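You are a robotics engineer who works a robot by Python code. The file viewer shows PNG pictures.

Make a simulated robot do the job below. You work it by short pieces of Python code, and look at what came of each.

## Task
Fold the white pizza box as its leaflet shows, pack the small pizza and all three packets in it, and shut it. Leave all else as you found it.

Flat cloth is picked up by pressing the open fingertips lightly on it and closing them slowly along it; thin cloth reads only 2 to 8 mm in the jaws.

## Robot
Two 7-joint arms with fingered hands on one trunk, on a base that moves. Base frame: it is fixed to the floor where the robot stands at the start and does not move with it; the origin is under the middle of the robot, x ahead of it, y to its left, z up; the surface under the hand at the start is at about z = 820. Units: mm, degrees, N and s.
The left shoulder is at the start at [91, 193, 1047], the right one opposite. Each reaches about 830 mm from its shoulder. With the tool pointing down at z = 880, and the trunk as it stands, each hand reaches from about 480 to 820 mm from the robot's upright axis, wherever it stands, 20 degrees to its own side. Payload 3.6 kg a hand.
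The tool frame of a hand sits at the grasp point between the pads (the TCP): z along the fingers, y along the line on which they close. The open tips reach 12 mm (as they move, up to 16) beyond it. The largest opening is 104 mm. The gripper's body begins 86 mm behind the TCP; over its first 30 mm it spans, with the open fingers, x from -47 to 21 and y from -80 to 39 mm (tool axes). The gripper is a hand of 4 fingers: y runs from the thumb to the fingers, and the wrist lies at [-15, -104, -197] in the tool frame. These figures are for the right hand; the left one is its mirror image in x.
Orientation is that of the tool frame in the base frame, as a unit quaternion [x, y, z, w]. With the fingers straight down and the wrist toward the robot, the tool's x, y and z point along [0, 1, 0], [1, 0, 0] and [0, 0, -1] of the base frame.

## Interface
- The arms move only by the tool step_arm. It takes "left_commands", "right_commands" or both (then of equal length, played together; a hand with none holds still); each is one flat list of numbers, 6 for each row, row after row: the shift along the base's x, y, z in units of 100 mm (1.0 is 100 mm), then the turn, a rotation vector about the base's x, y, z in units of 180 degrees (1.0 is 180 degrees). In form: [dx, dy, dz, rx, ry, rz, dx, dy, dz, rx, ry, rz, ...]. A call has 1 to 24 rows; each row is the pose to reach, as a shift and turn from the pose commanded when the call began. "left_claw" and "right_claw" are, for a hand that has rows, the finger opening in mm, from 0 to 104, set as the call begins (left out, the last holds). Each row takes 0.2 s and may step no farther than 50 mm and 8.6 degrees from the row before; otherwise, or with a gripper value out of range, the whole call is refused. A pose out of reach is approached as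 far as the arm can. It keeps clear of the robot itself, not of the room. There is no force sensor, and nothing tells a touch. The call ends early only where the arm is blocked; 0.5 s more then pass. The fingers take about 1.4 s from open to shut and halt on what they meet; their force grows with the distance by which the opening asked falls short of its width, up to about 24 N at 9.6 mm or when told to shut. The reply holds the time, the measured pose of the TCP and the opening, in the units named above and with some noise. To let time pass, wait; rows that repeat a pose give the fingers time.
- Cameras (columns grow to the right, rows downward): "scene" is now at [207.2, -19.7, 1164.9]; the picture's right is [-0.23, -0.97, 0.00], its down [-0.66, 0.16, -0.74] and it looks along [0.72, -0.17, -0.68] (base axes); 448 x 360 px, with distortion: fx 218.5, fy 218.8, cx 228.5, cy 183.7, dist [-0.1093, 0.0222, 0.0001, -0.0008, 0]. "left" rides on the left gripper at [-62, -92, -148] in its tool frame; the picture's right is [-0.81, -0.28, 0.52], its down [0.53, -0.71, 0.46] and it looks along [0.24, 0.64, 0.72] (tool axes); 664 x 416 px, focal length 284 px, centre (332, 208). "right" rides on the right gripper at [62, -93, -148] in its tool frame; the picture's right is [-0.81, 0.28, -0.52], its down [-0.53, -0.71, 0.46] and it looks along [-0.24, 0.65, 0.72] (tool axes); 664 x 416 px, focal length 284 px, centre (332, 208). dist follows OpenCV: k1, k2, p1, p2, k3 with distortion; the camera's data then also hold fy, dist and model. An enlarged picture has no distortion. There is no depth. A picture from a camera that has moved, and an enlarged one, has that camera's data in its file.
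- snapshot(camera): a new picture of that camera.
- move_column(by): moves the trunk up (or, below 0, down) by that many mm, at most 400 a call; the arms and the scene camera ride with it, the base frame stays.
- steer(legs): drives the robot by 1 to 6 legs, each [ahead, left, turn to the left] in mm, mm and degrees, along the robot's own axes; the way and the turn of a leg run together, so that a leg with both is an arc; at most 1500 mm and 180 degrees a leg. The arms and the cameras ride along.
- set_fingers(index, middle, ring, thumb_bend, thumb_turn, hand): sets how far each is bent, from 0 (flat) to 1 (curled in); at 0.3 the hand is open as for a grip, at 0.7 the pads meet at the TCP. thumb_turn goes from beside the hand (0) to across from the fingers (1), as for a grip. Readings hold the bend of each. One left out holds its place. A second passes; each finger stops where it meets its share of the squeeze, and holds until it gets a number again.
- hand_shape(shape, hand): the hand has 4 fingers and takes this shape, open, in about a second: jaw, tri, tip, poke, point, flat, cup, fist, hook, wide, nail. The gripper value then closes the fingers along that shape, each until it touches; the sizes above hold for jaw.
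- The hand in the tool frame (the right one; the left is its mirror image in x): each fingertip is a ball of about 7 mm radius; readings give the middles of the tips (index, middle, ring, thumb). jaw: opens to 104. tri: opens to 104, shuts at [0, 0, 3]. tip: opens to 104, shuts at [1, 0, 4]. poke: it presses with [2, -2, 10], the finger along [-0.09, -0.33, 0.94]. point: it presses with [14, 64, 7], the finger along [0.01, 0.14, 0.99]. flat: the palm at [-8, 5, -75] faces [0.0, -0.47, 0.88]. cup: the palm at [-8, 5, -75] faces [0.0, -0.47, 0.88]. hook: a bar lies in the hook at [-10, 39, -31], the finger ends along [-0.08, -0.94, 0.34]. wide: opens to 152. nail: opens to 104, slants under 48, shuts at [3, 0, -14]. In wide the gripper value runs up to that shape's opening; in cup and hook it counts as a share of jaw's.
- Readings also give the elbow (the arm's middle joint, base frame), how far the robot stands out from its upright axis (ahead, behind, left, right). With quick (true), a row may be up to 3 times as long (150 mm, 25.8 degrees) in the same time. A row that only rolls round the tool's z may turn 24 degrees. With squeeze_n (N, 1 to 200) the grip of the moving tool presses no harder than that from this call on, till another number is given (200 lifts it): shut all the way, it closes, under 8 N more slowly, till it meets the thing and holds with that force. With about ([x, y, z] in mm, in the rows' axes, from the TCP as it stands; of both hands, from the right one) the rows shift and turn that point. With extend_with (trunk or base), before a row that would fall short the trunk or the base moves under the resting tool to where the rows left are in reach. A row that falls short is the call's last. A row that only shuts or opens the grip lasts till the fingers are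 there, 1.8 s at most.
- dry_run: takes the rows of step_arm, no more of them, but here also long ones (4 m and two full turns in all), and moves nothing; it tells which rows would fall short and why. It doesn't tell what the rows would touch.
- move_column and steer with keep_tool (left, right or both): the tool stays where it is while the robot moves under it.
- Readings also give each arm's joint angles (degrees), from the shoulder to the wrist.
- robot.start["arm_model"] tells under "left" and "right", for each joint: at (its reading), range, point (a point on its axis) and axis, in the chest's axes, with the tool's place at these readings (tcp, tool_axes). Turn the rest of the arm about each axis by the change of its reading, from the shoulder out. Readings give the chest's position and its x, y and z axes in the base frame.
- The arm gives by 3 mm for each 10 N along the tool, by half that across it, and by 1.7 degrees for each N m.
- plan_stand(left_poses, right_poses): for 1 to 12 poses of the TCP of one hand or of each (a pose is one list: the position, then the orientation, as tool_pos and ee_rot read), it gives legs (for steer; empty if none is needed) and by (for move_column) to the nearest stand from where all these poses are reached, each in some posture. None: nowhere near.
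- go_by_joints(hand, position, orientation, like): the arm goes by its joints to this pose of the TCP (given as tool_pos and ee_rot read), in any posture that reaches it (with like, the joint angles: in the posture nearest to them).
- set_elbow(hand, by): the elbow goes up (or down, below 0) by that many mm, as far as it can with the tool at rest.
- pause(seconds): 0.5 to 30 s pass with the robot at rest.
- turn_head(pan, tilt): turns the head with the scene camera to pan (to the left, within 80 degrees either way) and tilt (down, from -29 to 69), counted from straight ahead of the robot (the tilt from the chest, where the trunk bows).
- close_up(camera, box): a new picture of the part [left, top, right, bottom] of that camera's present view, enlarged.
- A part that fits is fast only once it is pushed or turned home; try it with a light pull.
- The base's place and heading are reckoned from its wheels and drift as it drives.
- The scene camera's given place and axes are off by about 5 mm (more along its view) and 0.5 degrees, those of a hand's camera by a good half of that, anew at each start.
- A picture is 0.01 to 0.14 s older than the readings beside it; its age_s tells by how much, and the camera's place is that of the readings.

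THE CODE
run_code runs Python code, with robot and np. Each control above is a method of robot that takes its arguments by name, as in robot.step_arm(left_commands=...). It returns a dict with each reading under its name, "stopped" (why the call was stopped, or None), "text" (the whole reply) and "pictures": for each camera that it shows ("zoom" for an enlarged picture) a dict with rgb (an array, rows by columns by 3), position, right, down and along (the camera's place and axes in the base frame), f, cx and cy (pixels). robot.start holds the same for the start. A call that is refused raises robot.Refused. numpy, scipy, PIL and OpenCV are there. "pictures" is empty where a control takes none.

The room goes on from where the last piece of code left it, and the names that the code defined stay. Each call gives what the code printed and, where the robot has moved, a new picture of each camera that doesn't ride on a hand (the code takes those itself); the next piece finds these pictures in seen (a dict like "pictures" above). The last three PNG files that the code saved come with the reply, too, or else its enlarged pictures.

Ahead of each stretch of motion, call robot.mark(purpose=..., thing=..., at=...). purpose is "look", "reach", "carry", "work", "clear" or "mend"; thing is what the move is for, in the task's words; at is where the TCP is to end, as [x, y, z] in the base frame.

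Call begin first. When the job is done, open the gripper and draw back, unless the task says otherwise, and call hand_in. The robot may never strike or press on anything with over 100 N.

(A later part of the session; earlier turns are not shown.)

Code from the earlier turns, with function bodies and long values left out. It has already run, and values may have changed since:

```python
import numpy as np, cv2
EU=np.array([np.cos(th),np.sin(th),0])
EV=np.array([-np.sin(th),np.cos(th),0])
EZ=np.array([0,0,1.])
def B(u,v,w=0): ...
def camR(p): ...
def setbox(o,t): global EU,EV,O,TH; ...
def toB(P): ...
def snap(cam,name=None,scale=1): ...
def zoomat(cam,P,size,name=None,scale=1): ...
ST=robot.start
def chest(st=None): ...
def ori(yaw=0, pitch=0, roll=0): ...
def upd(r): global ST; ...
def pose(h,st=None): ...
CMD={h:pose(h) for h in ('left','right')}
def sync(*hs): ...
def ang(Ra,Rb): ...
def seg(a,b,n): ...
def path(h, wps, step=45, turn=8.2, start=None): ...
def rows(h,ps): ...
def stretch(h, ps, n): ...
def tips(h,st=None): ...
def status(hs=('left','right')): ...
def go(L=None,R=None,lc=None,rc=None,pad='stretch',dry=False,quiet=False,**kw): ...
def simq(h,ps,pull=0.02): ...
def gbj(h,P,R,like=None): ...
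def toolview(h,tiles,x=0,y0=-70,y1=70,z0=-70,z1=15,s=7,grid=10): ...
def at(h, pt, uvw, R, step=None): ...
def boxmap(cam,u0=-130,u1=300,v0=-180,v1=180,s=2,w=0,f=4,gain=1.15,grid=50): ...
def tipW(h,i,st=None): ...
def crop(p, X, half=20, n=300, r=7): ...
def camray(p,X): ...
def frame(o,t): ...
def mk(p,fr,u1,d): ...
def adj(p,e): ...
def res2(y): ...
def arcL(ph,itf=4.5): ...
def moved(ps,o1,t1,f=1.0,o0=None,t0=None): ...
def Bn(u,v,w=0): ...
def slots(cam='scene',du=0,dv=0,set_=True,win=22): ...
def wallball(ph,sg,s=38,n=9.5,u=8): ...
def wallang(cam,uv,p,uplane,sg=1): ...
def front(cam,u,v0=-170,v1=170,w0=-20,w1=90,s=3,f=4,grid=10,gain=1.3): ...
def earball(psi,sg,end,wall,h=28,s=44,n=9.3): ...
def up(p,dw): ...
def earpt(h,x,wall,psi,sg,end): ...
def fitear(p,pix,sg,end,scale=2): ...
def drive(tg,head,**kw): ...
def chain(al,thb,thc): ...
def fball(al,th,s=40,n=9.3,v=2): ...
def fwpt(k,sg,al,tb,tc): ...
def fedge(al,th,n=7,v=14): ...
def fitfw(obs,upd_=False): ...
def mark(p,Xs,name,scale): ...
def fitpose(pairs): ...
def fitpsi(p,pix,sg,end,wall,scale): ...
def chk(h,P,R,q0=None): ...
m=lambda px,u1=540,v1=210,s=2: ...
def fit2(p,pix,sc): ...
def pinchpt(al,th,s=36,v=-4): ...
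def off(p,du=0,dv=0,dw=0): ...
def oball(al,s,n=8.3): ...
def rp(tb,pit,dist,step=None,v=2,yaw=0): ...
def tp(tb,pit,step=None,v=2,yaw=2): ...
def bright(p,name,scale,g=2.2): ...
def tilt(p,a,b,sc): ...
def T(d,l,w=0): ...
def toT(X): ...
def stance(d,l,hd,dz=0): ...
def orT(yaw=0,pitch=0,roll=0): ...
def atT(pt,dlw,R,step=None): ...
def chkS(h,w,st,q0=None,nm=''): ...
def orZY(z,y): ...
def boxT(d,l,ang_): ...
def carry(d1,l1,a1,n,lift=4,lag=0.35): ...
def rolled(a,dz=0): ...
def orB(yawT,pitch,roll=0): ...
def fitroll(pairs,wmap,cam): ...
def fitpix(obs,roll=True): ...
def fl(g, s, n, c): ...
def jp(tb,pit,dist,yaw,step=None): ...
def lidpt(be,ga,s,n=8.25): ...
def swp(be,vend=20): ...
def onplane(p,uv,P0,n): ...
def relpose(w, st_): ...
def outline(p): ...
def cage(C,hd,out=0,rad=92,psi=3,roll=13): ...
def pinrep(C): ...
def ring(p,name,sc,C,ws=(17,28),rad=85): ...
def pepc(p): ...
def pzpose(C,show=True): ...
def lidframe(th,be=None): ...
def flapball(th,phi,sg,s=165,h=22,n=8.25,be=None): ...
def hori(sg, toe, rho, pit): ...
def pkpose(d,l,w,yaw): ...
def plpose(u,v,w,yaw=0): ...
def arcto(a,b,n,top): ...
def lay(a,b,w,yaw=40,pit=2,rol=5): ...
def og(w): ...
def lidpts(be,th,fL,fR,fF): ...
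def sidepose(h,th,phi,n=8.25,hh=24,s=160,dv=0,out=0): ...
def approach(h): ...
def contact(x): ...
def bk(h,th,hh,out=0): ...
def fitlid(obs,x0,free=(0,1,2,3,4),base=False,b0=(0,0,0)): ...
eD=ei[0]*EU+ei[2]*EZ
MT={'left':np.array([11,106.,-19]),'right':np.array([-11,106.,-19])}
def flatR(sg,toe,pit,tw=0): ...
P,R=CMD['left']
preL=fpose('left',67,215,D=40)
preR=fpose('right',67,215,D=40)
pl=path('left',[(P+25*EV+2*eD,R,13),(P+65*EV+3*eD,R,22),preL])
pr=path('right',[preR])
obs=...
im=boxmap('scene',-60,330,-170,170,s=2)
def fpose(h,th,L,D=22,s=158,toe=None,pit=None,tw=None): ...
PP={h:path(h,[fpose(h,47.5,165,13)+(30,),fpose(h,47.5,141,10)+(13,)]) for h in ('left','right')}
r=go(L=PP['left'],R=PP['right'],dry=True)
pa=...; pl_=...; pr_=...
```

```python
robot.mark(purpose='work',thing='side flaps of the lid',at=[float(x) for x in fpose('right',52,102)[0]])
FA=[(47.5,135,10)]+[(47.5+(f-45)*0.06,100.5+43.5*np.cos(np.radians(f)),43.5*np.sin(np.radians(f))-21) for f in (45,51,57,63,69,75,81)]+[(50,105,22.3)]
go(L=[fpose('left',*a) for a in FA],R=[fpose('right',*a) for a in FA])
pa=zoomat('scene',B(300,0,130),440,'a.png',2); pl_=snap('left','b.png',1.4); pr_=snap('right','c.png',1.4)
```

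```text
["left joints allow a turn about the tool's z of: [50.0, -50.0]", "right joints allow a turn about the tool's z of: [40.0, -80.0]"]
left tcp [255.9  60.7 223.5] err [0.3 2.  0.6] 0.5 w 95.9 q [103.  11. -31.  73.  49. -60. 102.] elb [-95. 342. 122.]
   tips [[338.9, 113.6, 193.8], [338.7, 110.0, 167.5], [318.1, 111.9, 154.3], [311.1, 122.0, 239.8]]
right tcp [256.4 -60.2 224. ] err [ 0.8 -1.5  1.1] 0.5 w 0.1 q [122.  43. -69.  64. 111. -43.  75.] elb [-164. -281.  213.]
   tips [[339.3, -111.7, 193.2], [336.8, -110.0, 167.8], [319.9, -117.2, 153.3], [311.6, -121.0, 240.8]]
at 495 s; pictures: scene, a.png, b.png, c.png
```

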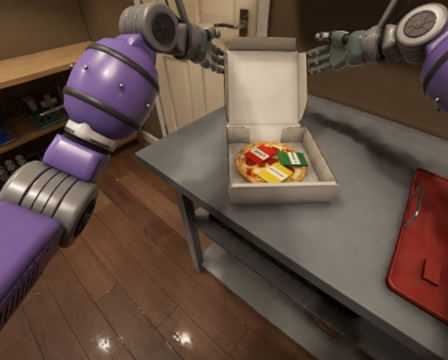

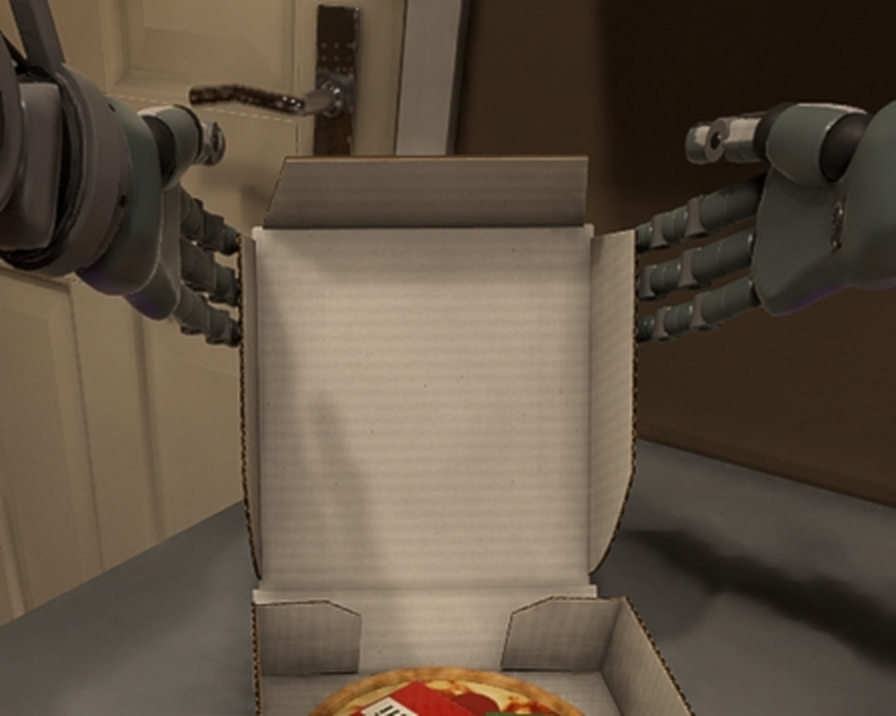

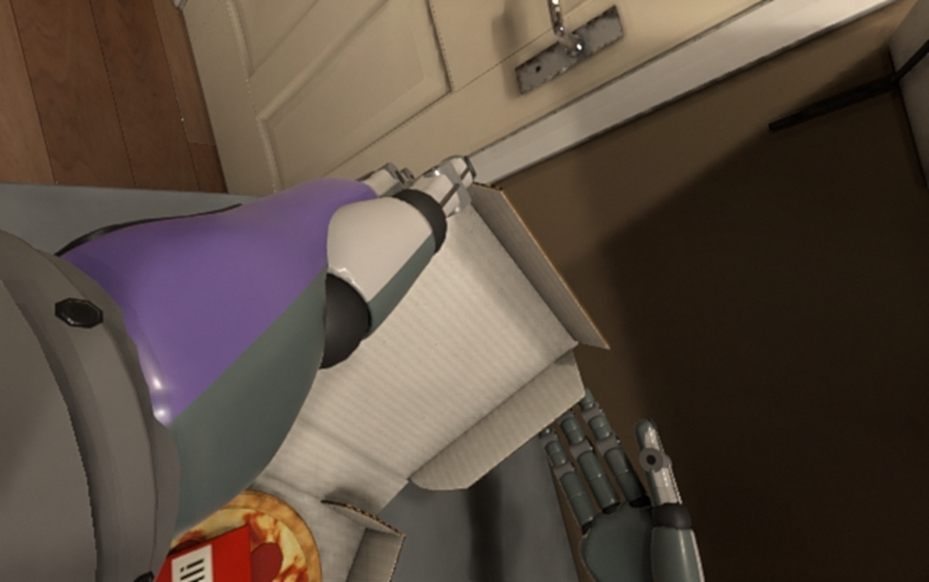

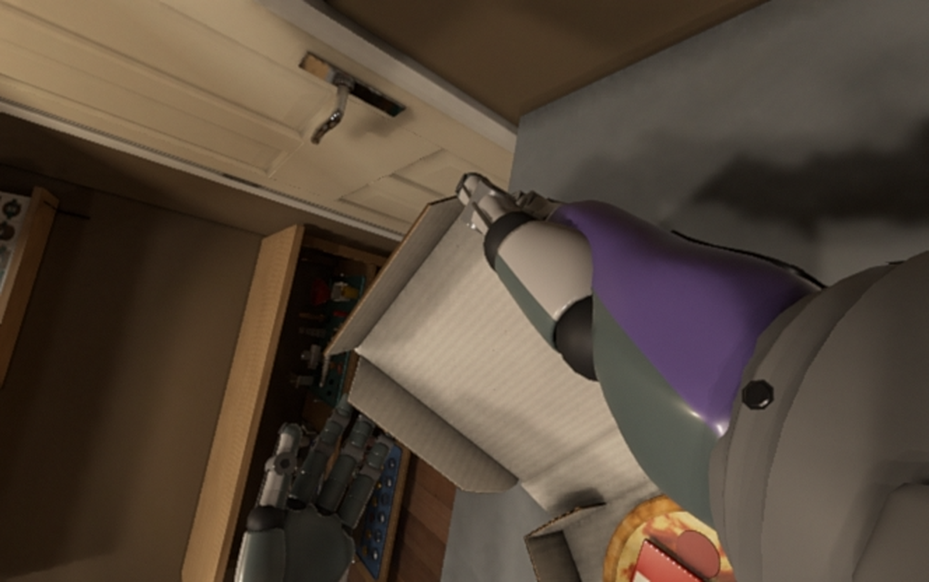

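```python
obs=[(pa,2,{'CL':(252,228),'CR':(593,225),'TL':(238,234),'TR':(636,229),'UL':(246,490),'UR':(633,481),'KL':(252,591),'KR':(597,586),'BL':(253,603),'BR':(625,598),'FL':(286,158),'FR':(588,156)}),
(pl_,1.4,{'CR':(578,345),'TR':(584,395),'UR':(468,488),'BR':(406,535),'FR':(609,348),'FL':(502,189),'KR':(408,482)}),
(pr_,1.4,{'CL':(355,350),'TL':(349,400),'UL':(458,489),'KL':(519,482),'FL':(324,354),'FR':(430,203),'BL':(525,535)})]
x=fitlid(obs,[40,52,70,70,68],base=True)
def contact(x,idx=(0,1,2)):
    K,es,ei=lidframe(x[1],x[0])
    for h,sg,f in (('left',1,x[2]),('right',-1,x[3])):
        for i in idx:
            X=toB(tipW(h,i))-[x[5],x[6],0]; d=X-K; lat=sg*(X[1]-np.radians(x[7])*X[0])-97; fr=np.radians(f)
            print(h,i,'s',round(d@es,1),'h',round(lat*np.cos(fr)+(d@ei)*np.sin(fr),1),'n',round(lat*np.sin(fr)-(d@ei)*np.cos(fr),1))
contact(x); print(ST['left_fingertips'],ST['right_fingertips'])
```

```text
be,th,fL,fR,fF,du,dv,dt [38.1 51.1 77.5 77.  69.1  0.9 -0.5  0.1] res [ 0.   1.2 -0.5  1.4  0.3 -0.8 -0.   0.2 -1.2 -5.6 -0.6 -3.7 -0.5  1.7 -0.6  1.3 -0.4 -0.2  0.4 -1.  -0.6  0.3  0.1  0.4 -0.4 -0.9  2.8  0.8 -0.2
  0.1  0.2  0.8  1.6  0.6  0.4  0.6  0.2 -0.4  0.4 -0.9 -2.   0.   5.3 -0.1  2.8 -0.1 -0.5  0.5 -0.6 -0.4 -0.7  0. ]
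left 0 s 180.2 h 38.7 n 8.3
left 1 s 159.7 h 21.9 n 8.4
left 2 s 136.5 h 29.9 n 8.7
right 0 s 180.1 h 37.7 n 6.4
right 1 s 158.7 h 23.7 n 7.9
right 2 s 136.8 h 29.3 n 14.0
[[-12.2, 98.3, -27.2], [11.1, 109.0, -20.5], [32.4, 97.9, -25.6], [-40.0, 56.3, -47.8]] [[11.9, 98.3, -25.7], [-11.7, 107.2, -21.5], [-32.4, 101.4, -30.7], [40.9, 55.7, -47.3]]
at 495 s; pictures: none, as the robot has not moved
```

```python
robot.mark(purpose='work',thing='lid of the pizza box',at=[float(x) for x in fpose('right',162,98)[0]])
FB=[(51,102.5),(53,100),(56,98.5)]+[(t,98) for t in (60,65,70,75,80,85,90,95,100,104,107)]
go(L=[fpose('left',*a,D=22.3) for a in FB],R=[fpose('right',*a,D=22.3) for a in FB])
pa=zoomat('scene',B(170,0,140),460,'a.png',2); pl_=snap('left','b.png',1.4); pr_=snap('right','c.png',1.4)
```

```text
["left joints allow a turn about the tool's z of: [360.0, -70.0]", "right joints allow a turn about the tool's z of: [100.0, -180.0]"]
left tcp [ 79.5  70.2 269.7] err [1.  1.8 1.1] 1.1 w 0.0 q [ 96.  21. -26. 114.  58. -80. 132.] elb [-122.  401.   93.]
   tips [[159.2, 107.1, 221.5], [153.8, 103.5, 195.8], [133.3, 104.4, 185.4], [141.1, 127.2, 268.3]]
right tcp [ 80.  -69.2 268.8] err [ 1.4 -0.8  0.2] 0.9 w 0.1 q [122.  71. -65. 104. 118. -48.  97.] elb [-283. -371.  225.]
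   tips [[158.3, -106.2, 217.8], [152.6, -101.9, 195.9], [132.3, -103.0, 183.3], [141.8, -125.6, 267.8]]
at 498 s; pictures: scene, a.png, b.png, c.png
```

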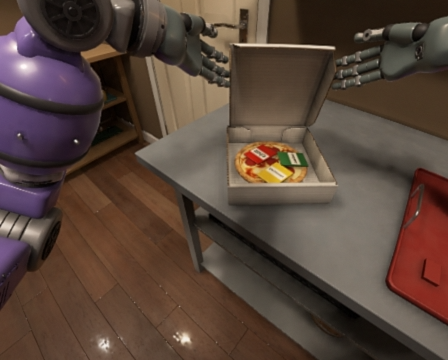

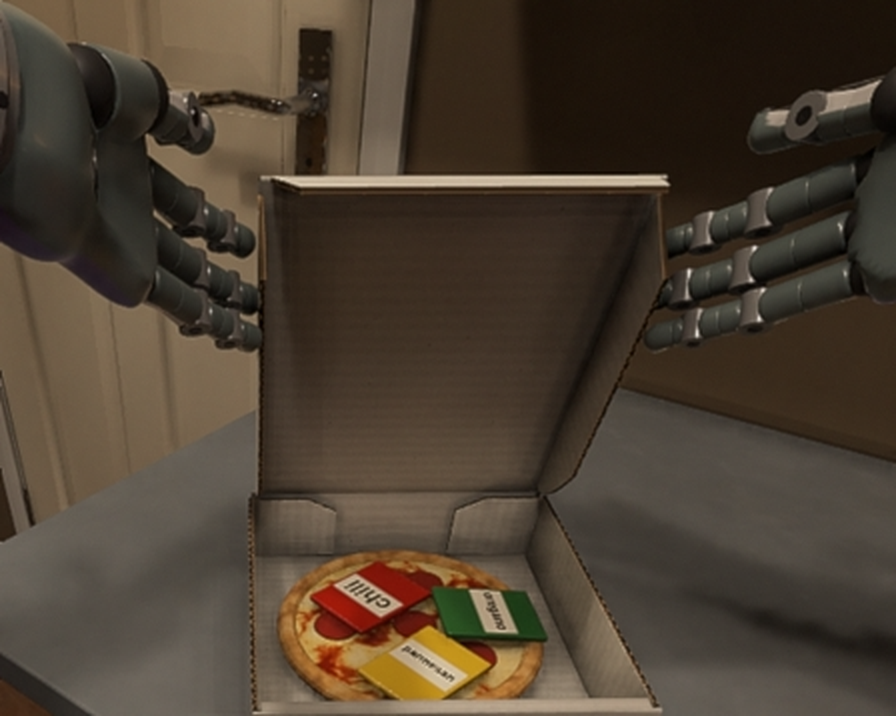

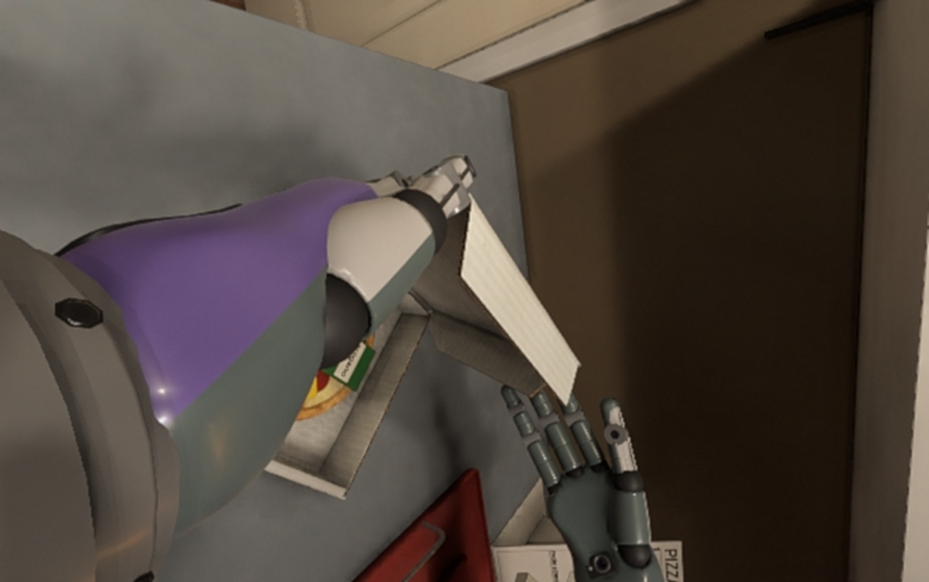

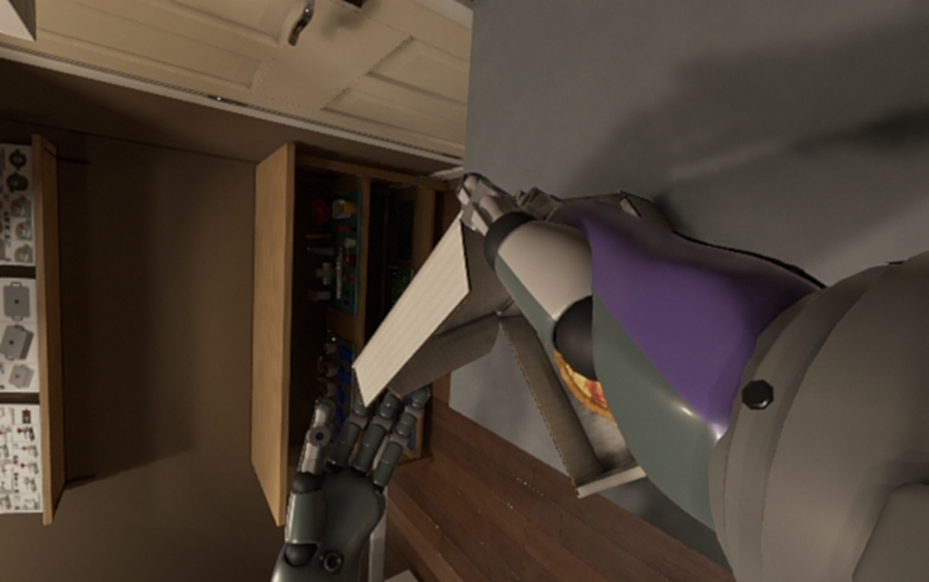

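```python
obs=[(pa,2,{'CL':(260,177),'CR':(666,176),'TL':(264,279),'TR':(664,280),'UR':(578,468),'BL':(251,495),'BR':(550,496),'FL':(301,190),'FR':(669,188),'AL':(253,712),'AR':(658,709)}),
(pl_,1.4,{'CR':(579,364),'TR':(531,395),'UR':(437,348),'BR':(429,318),'FR':(567,403),'FL':(461,275),'AR':(344,498)}),
(pr_,1.4,{'CL':(352,369),'TL':(402,398),'UL':(492,349),'FL':(365,406),'FR':(469,289),'BL':(502,319),'AL':(580,497)})]
x=fitlid(obs,[82,107,92,92,68],base=True); contact(x)
zoomat('scene',B(200,100,70),120,'b.png',2); zoomat('scene',B(200,-100,70),120,'c.png',2);
```

```text
be,th,fL,fR,fF,du,dv,dt [ 81.9 105.3  92.4  92.3  67.3  -2.3   1.9  -0.6] res [-0.8  2.1 -0.5  1.7  0.9  0.8 -0.3 -0.9 -5.1  5.6 -2.   3.7 -4.   0.7 -0.4 -0.1  0.3  0.   0.2  2.9  3.4  1.3  0.9  0.4  0.9  1.5  1.5  1.5  3.
 -2.9  0.3  2.2 -0.4  0.2  1.4  3.6  1.1 -3.5 -2.2 -1.6 -1.7  0.2  0.5 -0.2 -0.2 -0.5 -5.4 -4.4 -1.2 -0. ]
left 0 s 180.4 h 10.2 n 10.3
left 1 s 157.1 h 22.3 n 7.2
left 2 s 152.4 h 44.8 n 8.8
right 0 s 177.1 h 12.0 n 9.9
right 1 s 157.5 h 23.5 n 6.2
right 2 s 150.7 h 46.3 n 8.4
at 498 s; pictures: b.png, c.png
```

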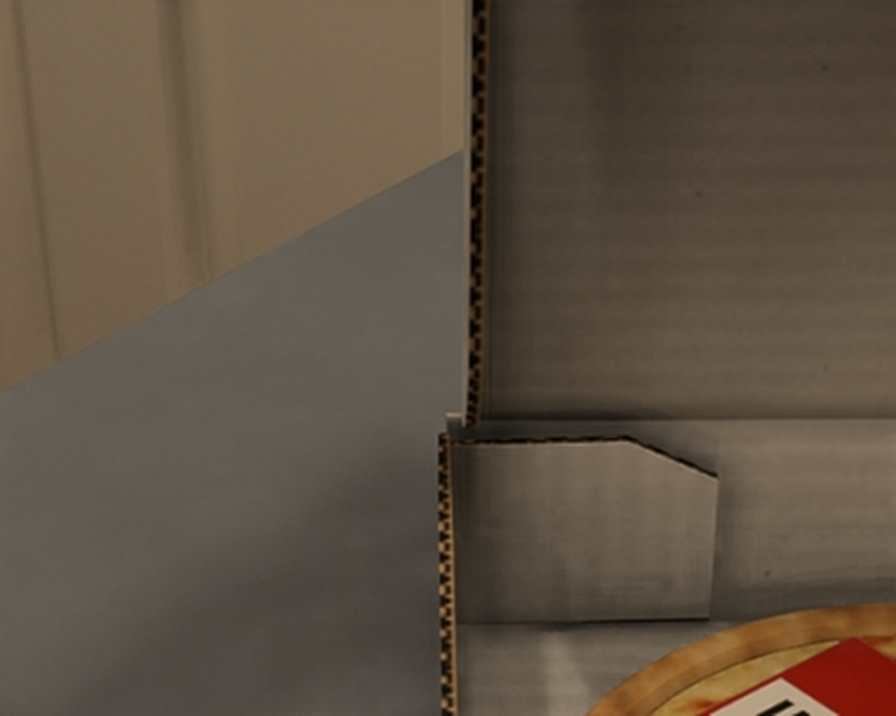

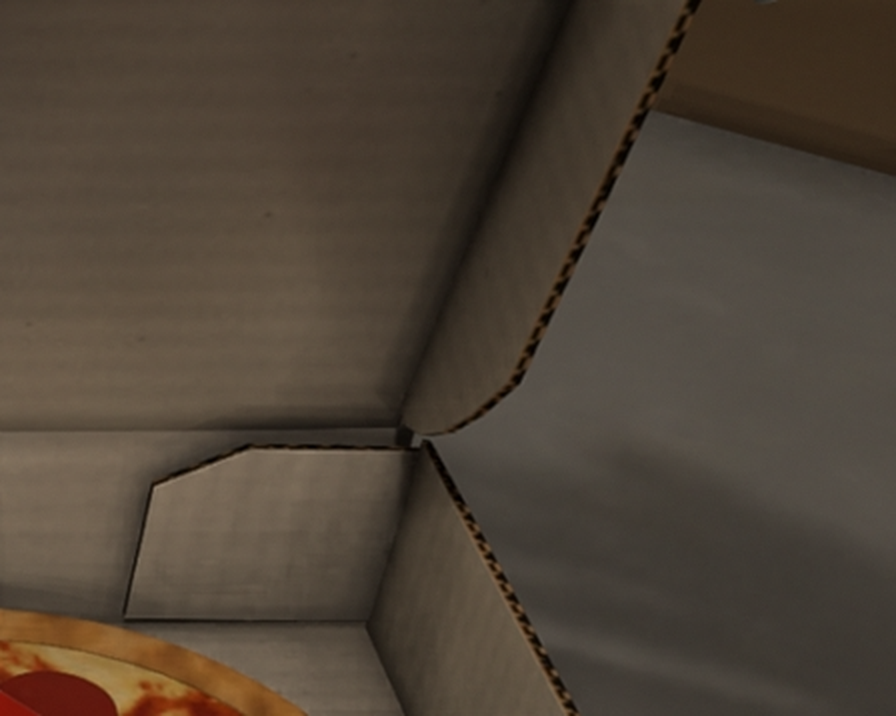

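```python
FC=[(t,97.7) for t in (110,114,119,124,129,134,139,143,146)]
r=go(L=[fpose('left',*a,D=22.3) for a in FC+[(162,98)]],R=[fpose('right',*a,D=22.3) for a in FC+[(162,98)]],dry=True)
go(L=[fpose('left',*a,D=22.3) for a in FC],R=[fpose('right',*a,D=22.3) for a in FC])
pa=zoomat('scene',B(110,0,90),400,'a.png',2); pl_=snap('left','b.png',1.4); pr_=snap('right','c.png',1.4)
```

```text
10 rows; every row is in reach
left fingertips at the last pose, as now bent (base frame): [[575.0, 137.0, 922.0], [565.0, 129.0, 900.0], [544.0, 120.0, 896.0], [566.0, 156.0, 971.0]]
right fingertips at the last pose, as now bent (base frame): [[659.0, -52.0, 921.0], [646.0, -52.0, 900.0], [626.0, -63.0, 895.0], [668.0, -69.0, 972.0]]
["left joints allow a turn about the tool's z of: [360.0, -40.0]", "right joints allow a turn about the tool's z of: [110.0, -30.0]"]
left tcp [ 14.9  71.1 209.3] err [2.2 3.1 0.8] 1.3 w 0.0 q [ 87.  24. -26. 128.  60. -88. 146.] elb [-147.  412.   55.]
   tips [[82.3, 108.3, 145.1], [70.5, 103.1, 123.3], [49.2, 105.6, 115.4], [74.7, 128.3, 194.8]]
right tcp [ 12.6 -70.4 208.6] err [-0.1 -2.4  0.1] 1.0 w 0.1 q [119.  82. -69. 117. 121. -48. 104.] elb [-336. -387.  217.]
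   tips [[78.5, -107.5, 142.2], [69.3, -102.1, 121.6], [45.7, -104.4, 114.0], [72.9, -126.8, 194.6]]
at 500 s; pictures: scene, a.png, b.png, c.png
```

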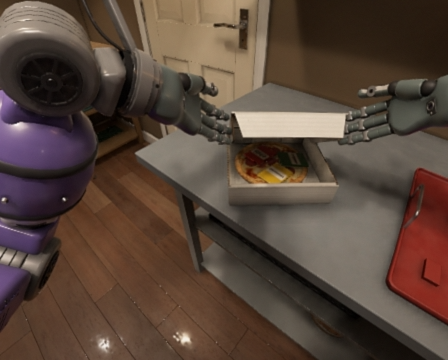

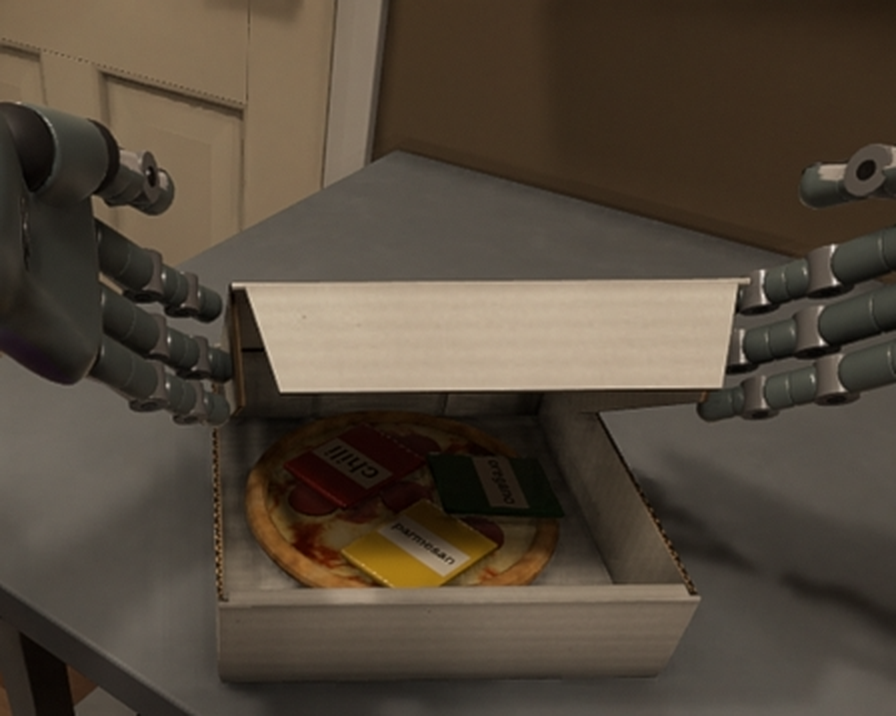

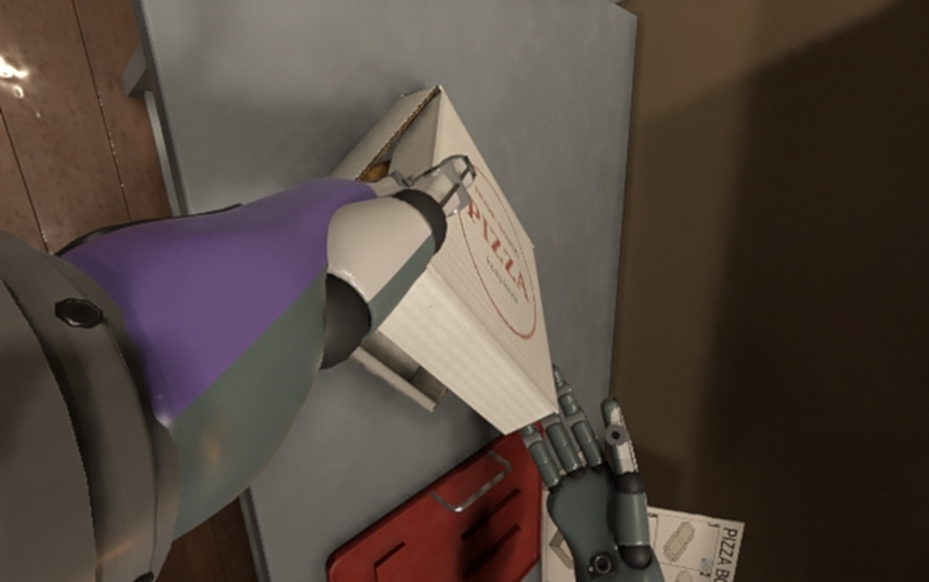

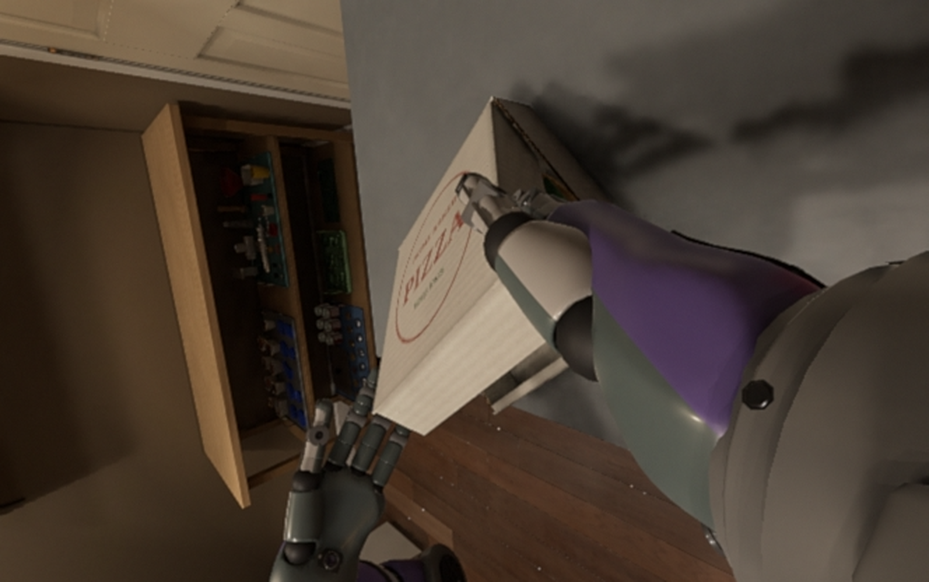

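```python
FD=[(t,98) for t in (149,153,157,160,162.5,164)]
go(L=[fpose('left',*a,D=22.3) for a in FD],R=[fpose('right',*a,D=22.3) for a in FD])
pa=zoomat('scene',B(80,0,60),360,'a.png',2); pl_=snap('left','b.png',1.4); pr_=snap('right','c.png',1.4)
```

```text
["left joints allow a turn about the tool's z of: [360.0, -40.0]", "right joints allow a turn about the tool's z of: [110.0, -30.0]"]
left tcp [  9.   70.4 167.5] err [1.2 2.1 1.4] 1.0 w 0.0 q [ 81.  24. -26. 128.  61. -87. 147.] elb [-167.  415.   35.]
   tips [[68.9, 107.2, 96.0], [55.1, 101.7, 74.3], [32.7, 104.2, 70.2], [66.8, 127.5, 146.1]]
right tcp [  8.7 -71.4 164.3] err [ 0.9 -3.1 -1.8] 0.9 w 0.1 q [115.  82. -71. 117. 121. -48. 103.] elb [-335. -387.  212.]
   tips [[67.2, -108.4, 91.4], [54.5, -100.6, 72.3], [31.8, -105.1, 66.7], [67.1, -127.8, 144.0]]
at 502 s; pictures: scene, a.png, b.png, c.png
```

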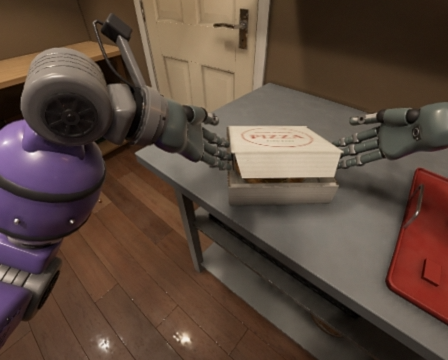

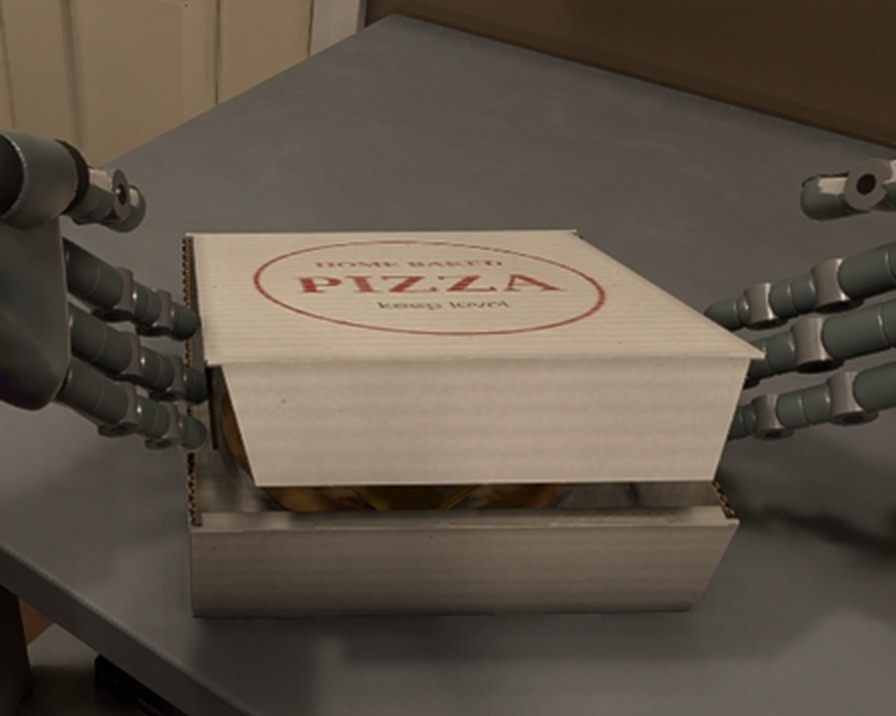

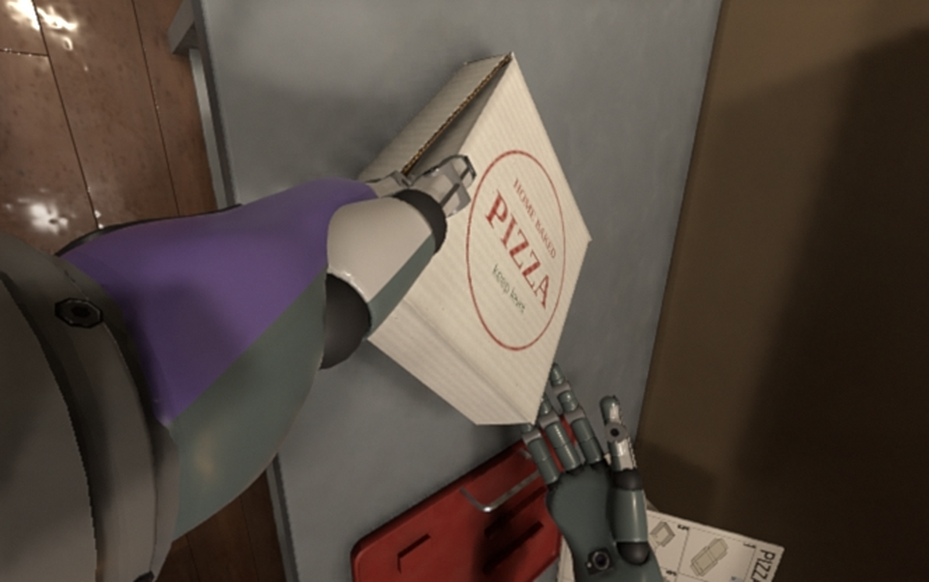

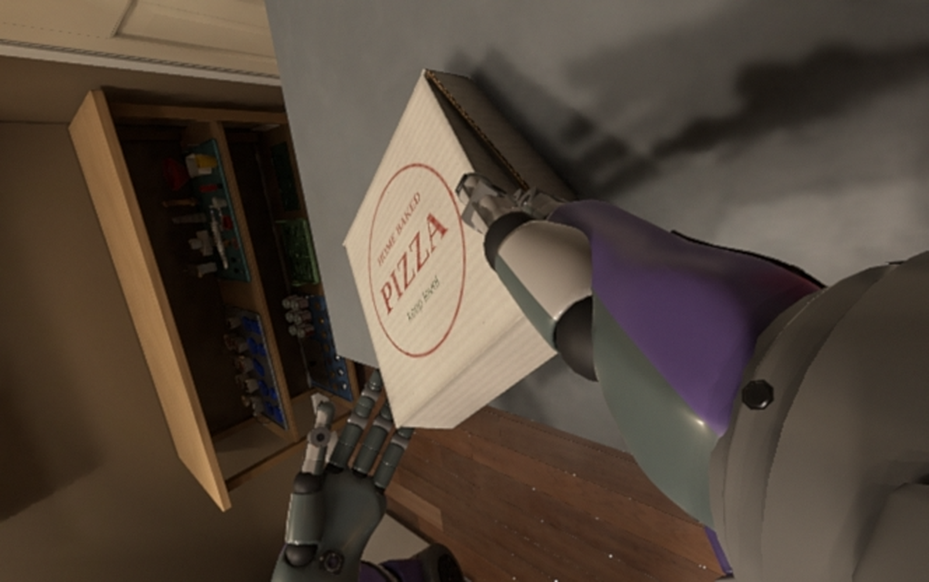

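```python
obs=[(pa,2,{'CL':(203,361),'CR':(765,356),'KL':(186,233),'KR':(579,230),'FL':(256,486),'FR':(716,481),'AL':(190,528),'AR':(739,521),'GL':(194,613),'GR':(692,609)}),
(pl_,1.4,{'CR':(533,424),'FR':(476,423),'KL':(513,53),'KR':(591,241)}),
(pr_,1.4,{'CL':(393,429),'FL':(447,428),'KR':(425,69),'KL':(342,245)})]
x=fitlid(obs,[90,163,92,92,68],free=(0,1,4),base=True)
x2=fitlid(obs[:1],[90,163,92,92,68],free=(0,1,4),base=True)
def frontball(th,phi,hh,n=8.5,v=-5,be=90):
    K,es,ei=lidframe(th,be); f=np.radians(phi); t=np.cos(f)*es+np.sin(f)*ei; no=np.sin(f)*es-np.cos(f)*ei
    return K+203*es+hh*t+n*no+[0,v,0]
TB60=np.array([0,-37.5,3.5])
cp,cR=chest()
for yaw in (0,20,35):
    for th,phi,pit in ((163,67,15),(163,106,14),(169,102,19)):
        chk('right',*at('right',TB60,frontball(th,phi,23),ori(yaw,pit)),[110,40,-60,120,60,-70,50])
def backR(al=58,ta=27):
    a=np.radians(al); t=np.radians(ta); n=np.array([-np.sin(a),0,-np.cos(a)]); f=np.cos(t)*np.array([np.cos(a),0,-np.sin(a)])+np.sin(t)*np.array([0,-1.,0])
    g=np.radians(28.3); y=np.cos(g)*f-np.sin(g)*n; z=np.sin(g)*f+np.cos(g)*n
    return np.stack([EU,EV,EZ],1)@np.stack([np.cross(y,z),y,z],1)
chk('left',*at('left',MT['left'],(227,60,44),backR()))
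print(frontball(163,67,23),frontball(163,106,23),frontball(169,102,23))
```

```text
be,th,fL,fR,fF,du,dv,dt [ 91.5 161.9  92.   92.   68.5  -0.5   1.7  -0.9] res [ 0.7 -0.5  0.3 -0.6 -0.9  1.4 -0.   1.3 -0.5 -0.6 -1.1 -0.6 -0.5 -0.5 -0.3 -0.2 -1.1  1.3 -1.1  0.4  0.7  0.2  0.7  1.1 -2.  -1.5 -1.   0.1  2.6
 -2.1  3.6 -0.4  1.1 -3.1  1.2 -1.1]
be,th,fL,fR,fF,du,dv,dt [ 89.3 162.5  92.   92.   63.4  -0.2   1.1  -1. ] res [ 1.2  0.1 -0.5  0.1 -0.1  0.2  0.2  0.2  0.1 -0.2 -0.  -0.1  0.1 -0.8  0.2 -0.4 -0.6  1.  -0.6  0.3]
right [ 32.  -5. 111.] [120.  47. -71. 133.  45. -94.  76.] err 0.0 margin 11 elb [-175. -296.  206.]
right [ 45.  -5. 100.] [118.  47. -71. 130.  44. -92.  74.] err 0.0 margin 14 elb [-173. -293.  197.]
right [39. -5. 82.] [112.  48. -72. 135.  34. -92.  77.] err 0.0 margin 9 elb [-181. -297.  173.]
right [ 30.   7. 111.] [112.  53. -62. 132.  53. -77.  54.] err 0.0 margin 12 elb [-201. -317.  183.]
right [ 42.   7. 100.] [111.  52. -63. 129.  52. -76.  53.] err 0.0 margin 15 elb [-197. -313.  178.]
right [37.  7. 82.] [105.  55. -63. 133.  43. -71.  56.] err 0.0 margin 11 elb [-214. -323.  159.]
right [ 26.  15. 111.] [109.  55. -58. 128.  64. -66.  35.] err 0.0 margin 16 elb [-214. -327.  176.]
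right [ 38.  15. 100.] [108.  54. -59. 125.  64. -65.  33.] err 0.0 margin 19 elb [-209. -321.  171.]
right [33. 15. 82.] [102.  58. -59. 129.  56. -58.  36.] err 0.0 margin 15 elb [-230. -334.  157.]
left [128.  88.  76.] [118.  12. -58.  56.  81. -90.  29.] err 0.0 margin 25 elb [-82. 338. 191.]
[-3.43 -5.   97.95] [ 8.97 -5.   87.25] [ 4.63 -5.   66.34]
at 502 s; pictures: none, as the robot has not moved
```

```python
robot.mark(purpose='reach',thing='front flap of the lid',at=[float(x) for x in at('right',TB60,frontball(162.3,66,21),ori(20,15))[0]])
go(L=[fpose('left',164,L_,D=22.3) for L_ in (100.5,103,104.5,104.8,104.8)],R=[fpose('right',164,L_,D=22.3) for L_ in (100.5,103,105.5,109,116)])
pa=zoomat('scene',B(80,0,60),360,'a.png',2)
```

```text
["left joints allow a turn about the tool's z of: [360.0, -40.0]", "right joints allow a turn about the tool's z of: [110.0, -30.0]"]
left tcp [  7.1  75.3 167. ] err [-0.6  0.2  0.9] 0.2 w 0.0 q [ 80.  25. -25. 128.  62. -86. 146.] elb [-171.  421.   32.]
   tips [[67.4, 110.6, 95.1], [51.6, 101.8, 75.9], [31.2, 107.7, 69.3], [65.5, 131.6, 144.9]]
right tcp [  9.5 -85.8 165.8] err [ 1.7  0.5 -0.3] 0.3 w 0.1 q [114.  83. -70. 115. 126. -50.  98.] elb [-343. -390.  213.]
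   tips [[68.5, -121.1, 92.4], [55.5, -115.1, 72.7], [33.0, -117.8, 67.8], [68.5, -141.3, 144.8]]
at 503 s; pictures: scene, a.png
```

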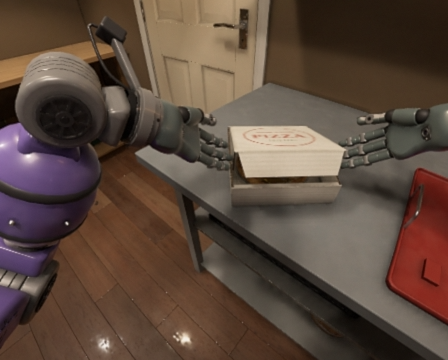

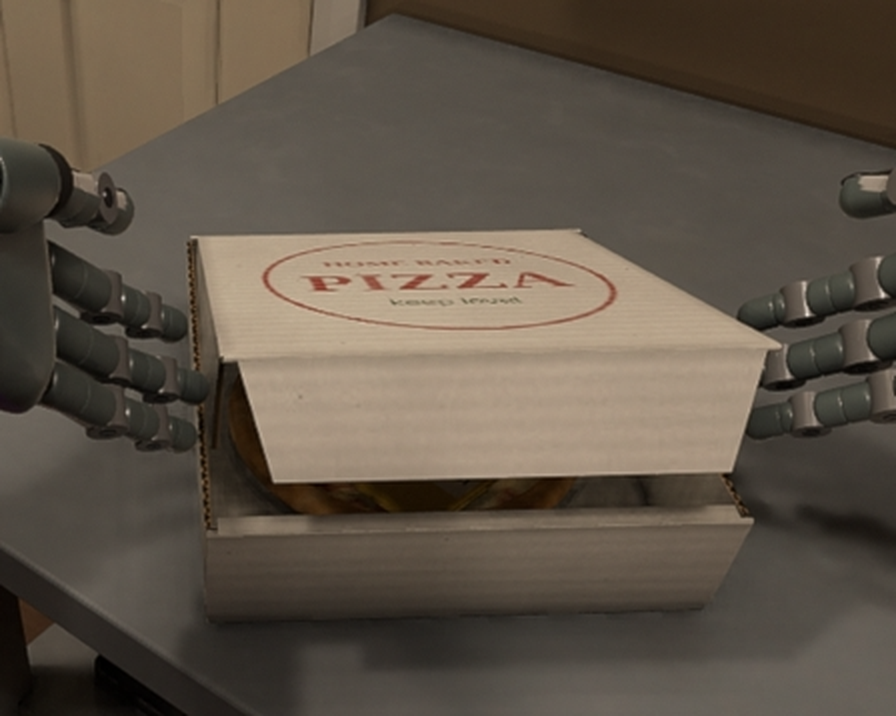

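```python
P,R=CMD['right']
hov=at('right',TB60,(-32,-12,132),ori(20,14))
pr=path('right',[(P-16*EV+8*EZ,R,10),(P-25*EV+50*EZ,R,25),hov])
for w in pr: print(toB(w[0]+np.array(ST['right_fingertips'])@w[1].T).round(0).tolist())
r=go(R=pr,dry=True)
```

```text
[[66.0, -130.0, 97.0], [53.0, -124.0, 77.0], [31.0, -127.0, 72.0], [67.0, -150.0, 149.0]]
[[66.0, -138.0, 101.0], [53.0, -132.0, 81.0], [31.0, -135.0, 76.0], [67.0, -158.0, 153.0]]
[[66.0, -142.0, 122.0], [53.0, -136.0, 102.0], [31.0, -139.0, 97.0], [67.0, -162.0, 174.0]]
[[66.0, -147.0, 143.0], [53.0, -141.0, 123.0], [31.0, -144.0, 118.0], [67.0, -167.0, 195.0]]
[[74.0, -142.0, 146.0], [62.0, -139.0, 125.0], [40.0, -143.0, 119.0], [71.0, -157.0, 200.0]]
[[80.0, -136.0, 150.0], [70.0, -135.0, 128.0], [49.0, -142.0, 121.0], [74.0, -146.0, 205.0]]
[[86.0, -129.0, 155.0], [78.0, -131.0, 132.0], [58.0, -139.0, 124.0], [77.0, -134.0, 210.0]]
[[91.0, -120.0, 160.0], [85.0, -125.0, 137.0], [66.0, -135.0, 129.0], [78.0, -121.0, 215.0]]
[[96.0, -110.0, 165.0], [91.0, -117.0, 143.0], [74.0, -130.0, 134.0], [78.0, -107.0, 219.0]]
[[99.0, -99.0, 171.0], [97.0, -108.0, 149.0], [81.0, -123.0, 140.0], [77.0, -92.0, 222.0]]
[[101.0, -86.0, 176.0], [102.0, -98.0, 155.0], [88.0, -114.0, 146.0], [75.0, -76.0, 225.0]]
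[[103.0, -73.0, 181.0], [105.0, -86.0, 161.0], [93.0, -104.0, 153.0], [72.0, -60.0, 226.0]]
[[103.0, -58.0, 185.0], [108.0, -74.0, 167.0], [97.0, -93.0, 160.0], [68.0, -44.0, 227.0]]
[[102.0, -43.0, 189.0], [109.0, -60.0, 173.0], [100.0, -80.0, 167.0], [63.0, -27.0, 226.0]]
[[100.0, -27.0, 192.0], [109.0, -45.0, 178.0], [102.0, -66.0, 173.0], [57.0, -10.0, 225.0]]
[[96.0, -11.0, 194.0], [108.0, -29.0, 182.0], [102.0, -51.0, 179.0], [51.0, 6.0, 221.0]]
[[92.0, 6.0, 194.0], [106.0, -12.0, 185.0], [102.0, -35.0, 184.0], [43.0, 22.0, 217.0]]
[[87.0, 23.0, 194.0], [102.0, 5.0, 187.0], [100.0, -18.0, 188.0], [36.0, 38.0, 211.0]]
[[81.0, 40.0, 192.0], [97.0, 23.0, 188.0], [96.0, -0.0, 191.0], [27.0, 53.0, 204.0]]
19 rows; every row is in reach
right fingertips at the last pose, as now bent (base frame): [[611.0, 85.0, 1014.0], [635.0, 77.0, 1010.0], [644.0, 55.0, 1013.0], [559.0, 75.0, 1025.0]]
at 503 s; pictures: scene
```

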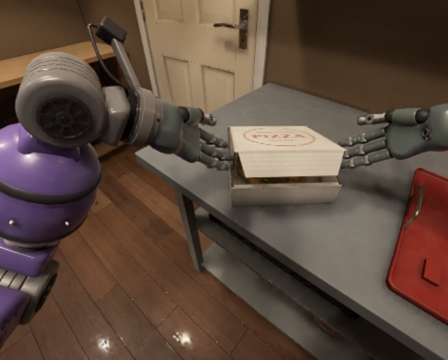

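```python
go(R=pr,quiet=True)
r=upd(robot.hand_shape(shape='jaw',hand='right')); status(['right'])
pa=zoomat('scene',B(80,0,60),360,'a.png',2); pl_=snap('left','b.png',1.4); pr_=snap('right','c.png',1.4)
```

```text
["right joints allow a turn about the tool's z of: [120.0, -220.0]"]
right tcp [  0.4   1.9 144.7] err [-1.   1.8  0.3] 0.2 w 97.2 q [132.  57. -75. 135.  64. -74.  59.] elb [-219. -332.  245.]
   tips [[53.8, 27.6, 156.7], [62.7, 13.3, 157.3], [67.2, -3.7, 161.0], [-49.9, -7.4, 128.9]]
at 509 s; pictures: scene, a.png, b.png, c.png
```

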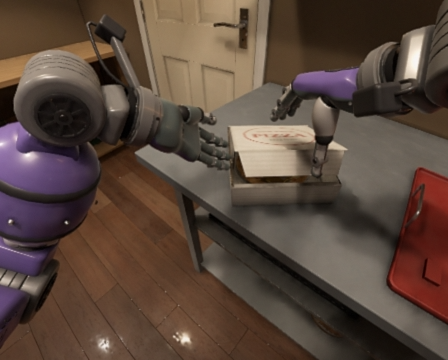

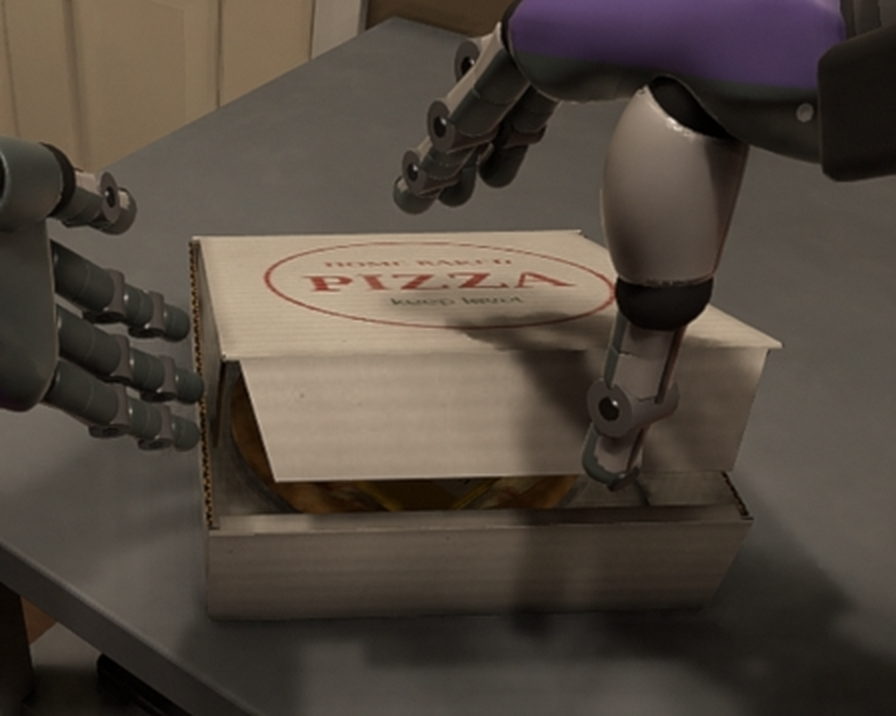

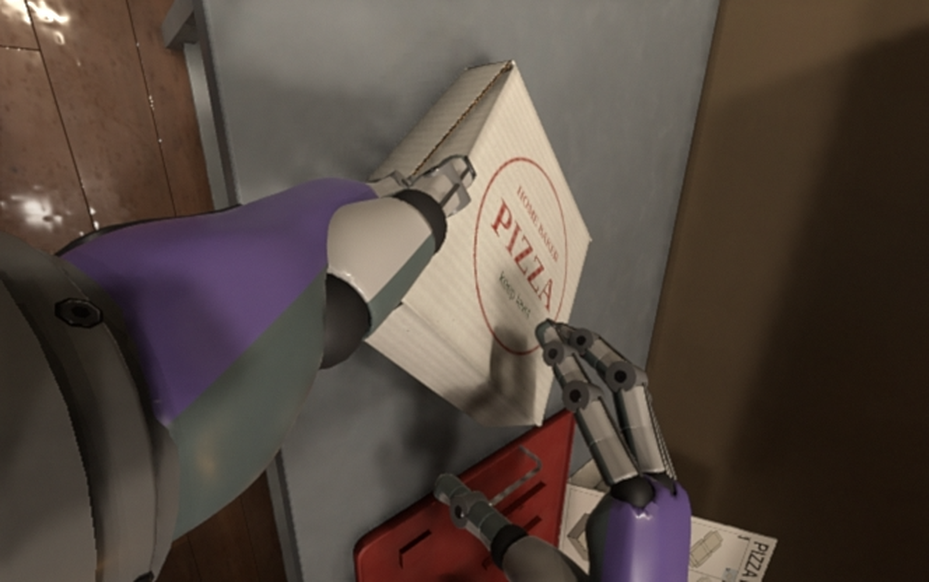

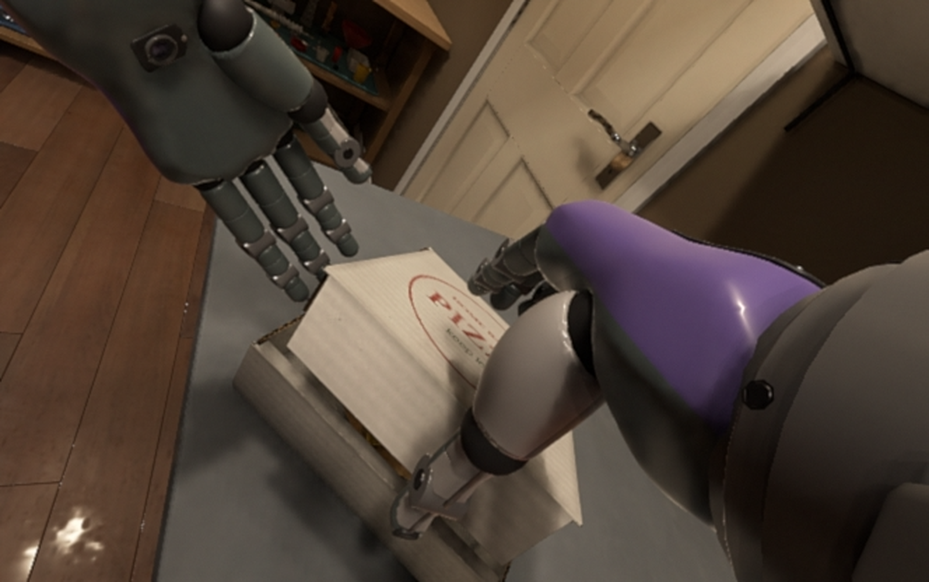

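```python
obs=[(pa,2,{'CL':(222,359),'CR':(781,347),'KL':(193,237),'KR':(581,230),'FL':(274,480),'FR':(733,471),'AL':(207,531),'AR':(753,519),'GL':(210,617),'GR':(707,605)}),
(pl_,1.4,{'CR':(540,426),'FR':(483,421),'KL':(513,61),'KR':(591,240)}),
(pr_,1.4,{'CL':(324,266),'CR':(582,524),'FL':(287,346),'KL':(431,248),'AL':(249,346),'GL':(233,383)})]
x=fitlid(obs,[90,162,92,92,68],free=(0,1,4),base=True)
x2=fitlid(obs[:1],[90,162,92,92,68],free=(0,1,4),base=True)
x3=fitlid(obs[2:],[90,162,92,92,68],free=(1,4),base=True)
```

```text
be,th,fL,fR,fF,du,dv,dt [ 88.4 162.   92.   92.   72.4  -2.2  -5.2   0.3] res [ 1.2  0.7 -0.2  0.6 -1.1  0.1  0.5 -0.   0.5  1.5 -2.9  0.6  0.8  0.4  1.  -0.6  0.1  1.8 -0.7  0.9 -0.2 -0.   1.3  1.9  0.6  0.1  1.4  3.   0.8
  0.   0.  -0.9  1.8 -1.1 -2.1 -4.3  2.3 -4.4 -0.7 -0.1]
be,th,fL,fR,fF,du,dv,dt [ 88.9 161.8  92.   92.   65.2  -1.4  -4.7   0.1] res [ 0.8 -0.6 -0.4 -0.2 -0.7 -0.3  0.9  0.   0.5  0.5 -0.1  0.1  0.3 -0.5  0.4 -0.8 -0.5  0.9 -1.3  0.7]
be,th,fL,fR,fF,du,dv,dt [ 90.  161.6  92.   92.   70.   -4.3  -5.7  -0.4] res [ 0.5  0.2  0.8  3.  -0.  -0.4 -0.9 -1.6  2.  -3.8 -1.   0.6]
at 509 s; pictures: none, as the robot has not moved
```

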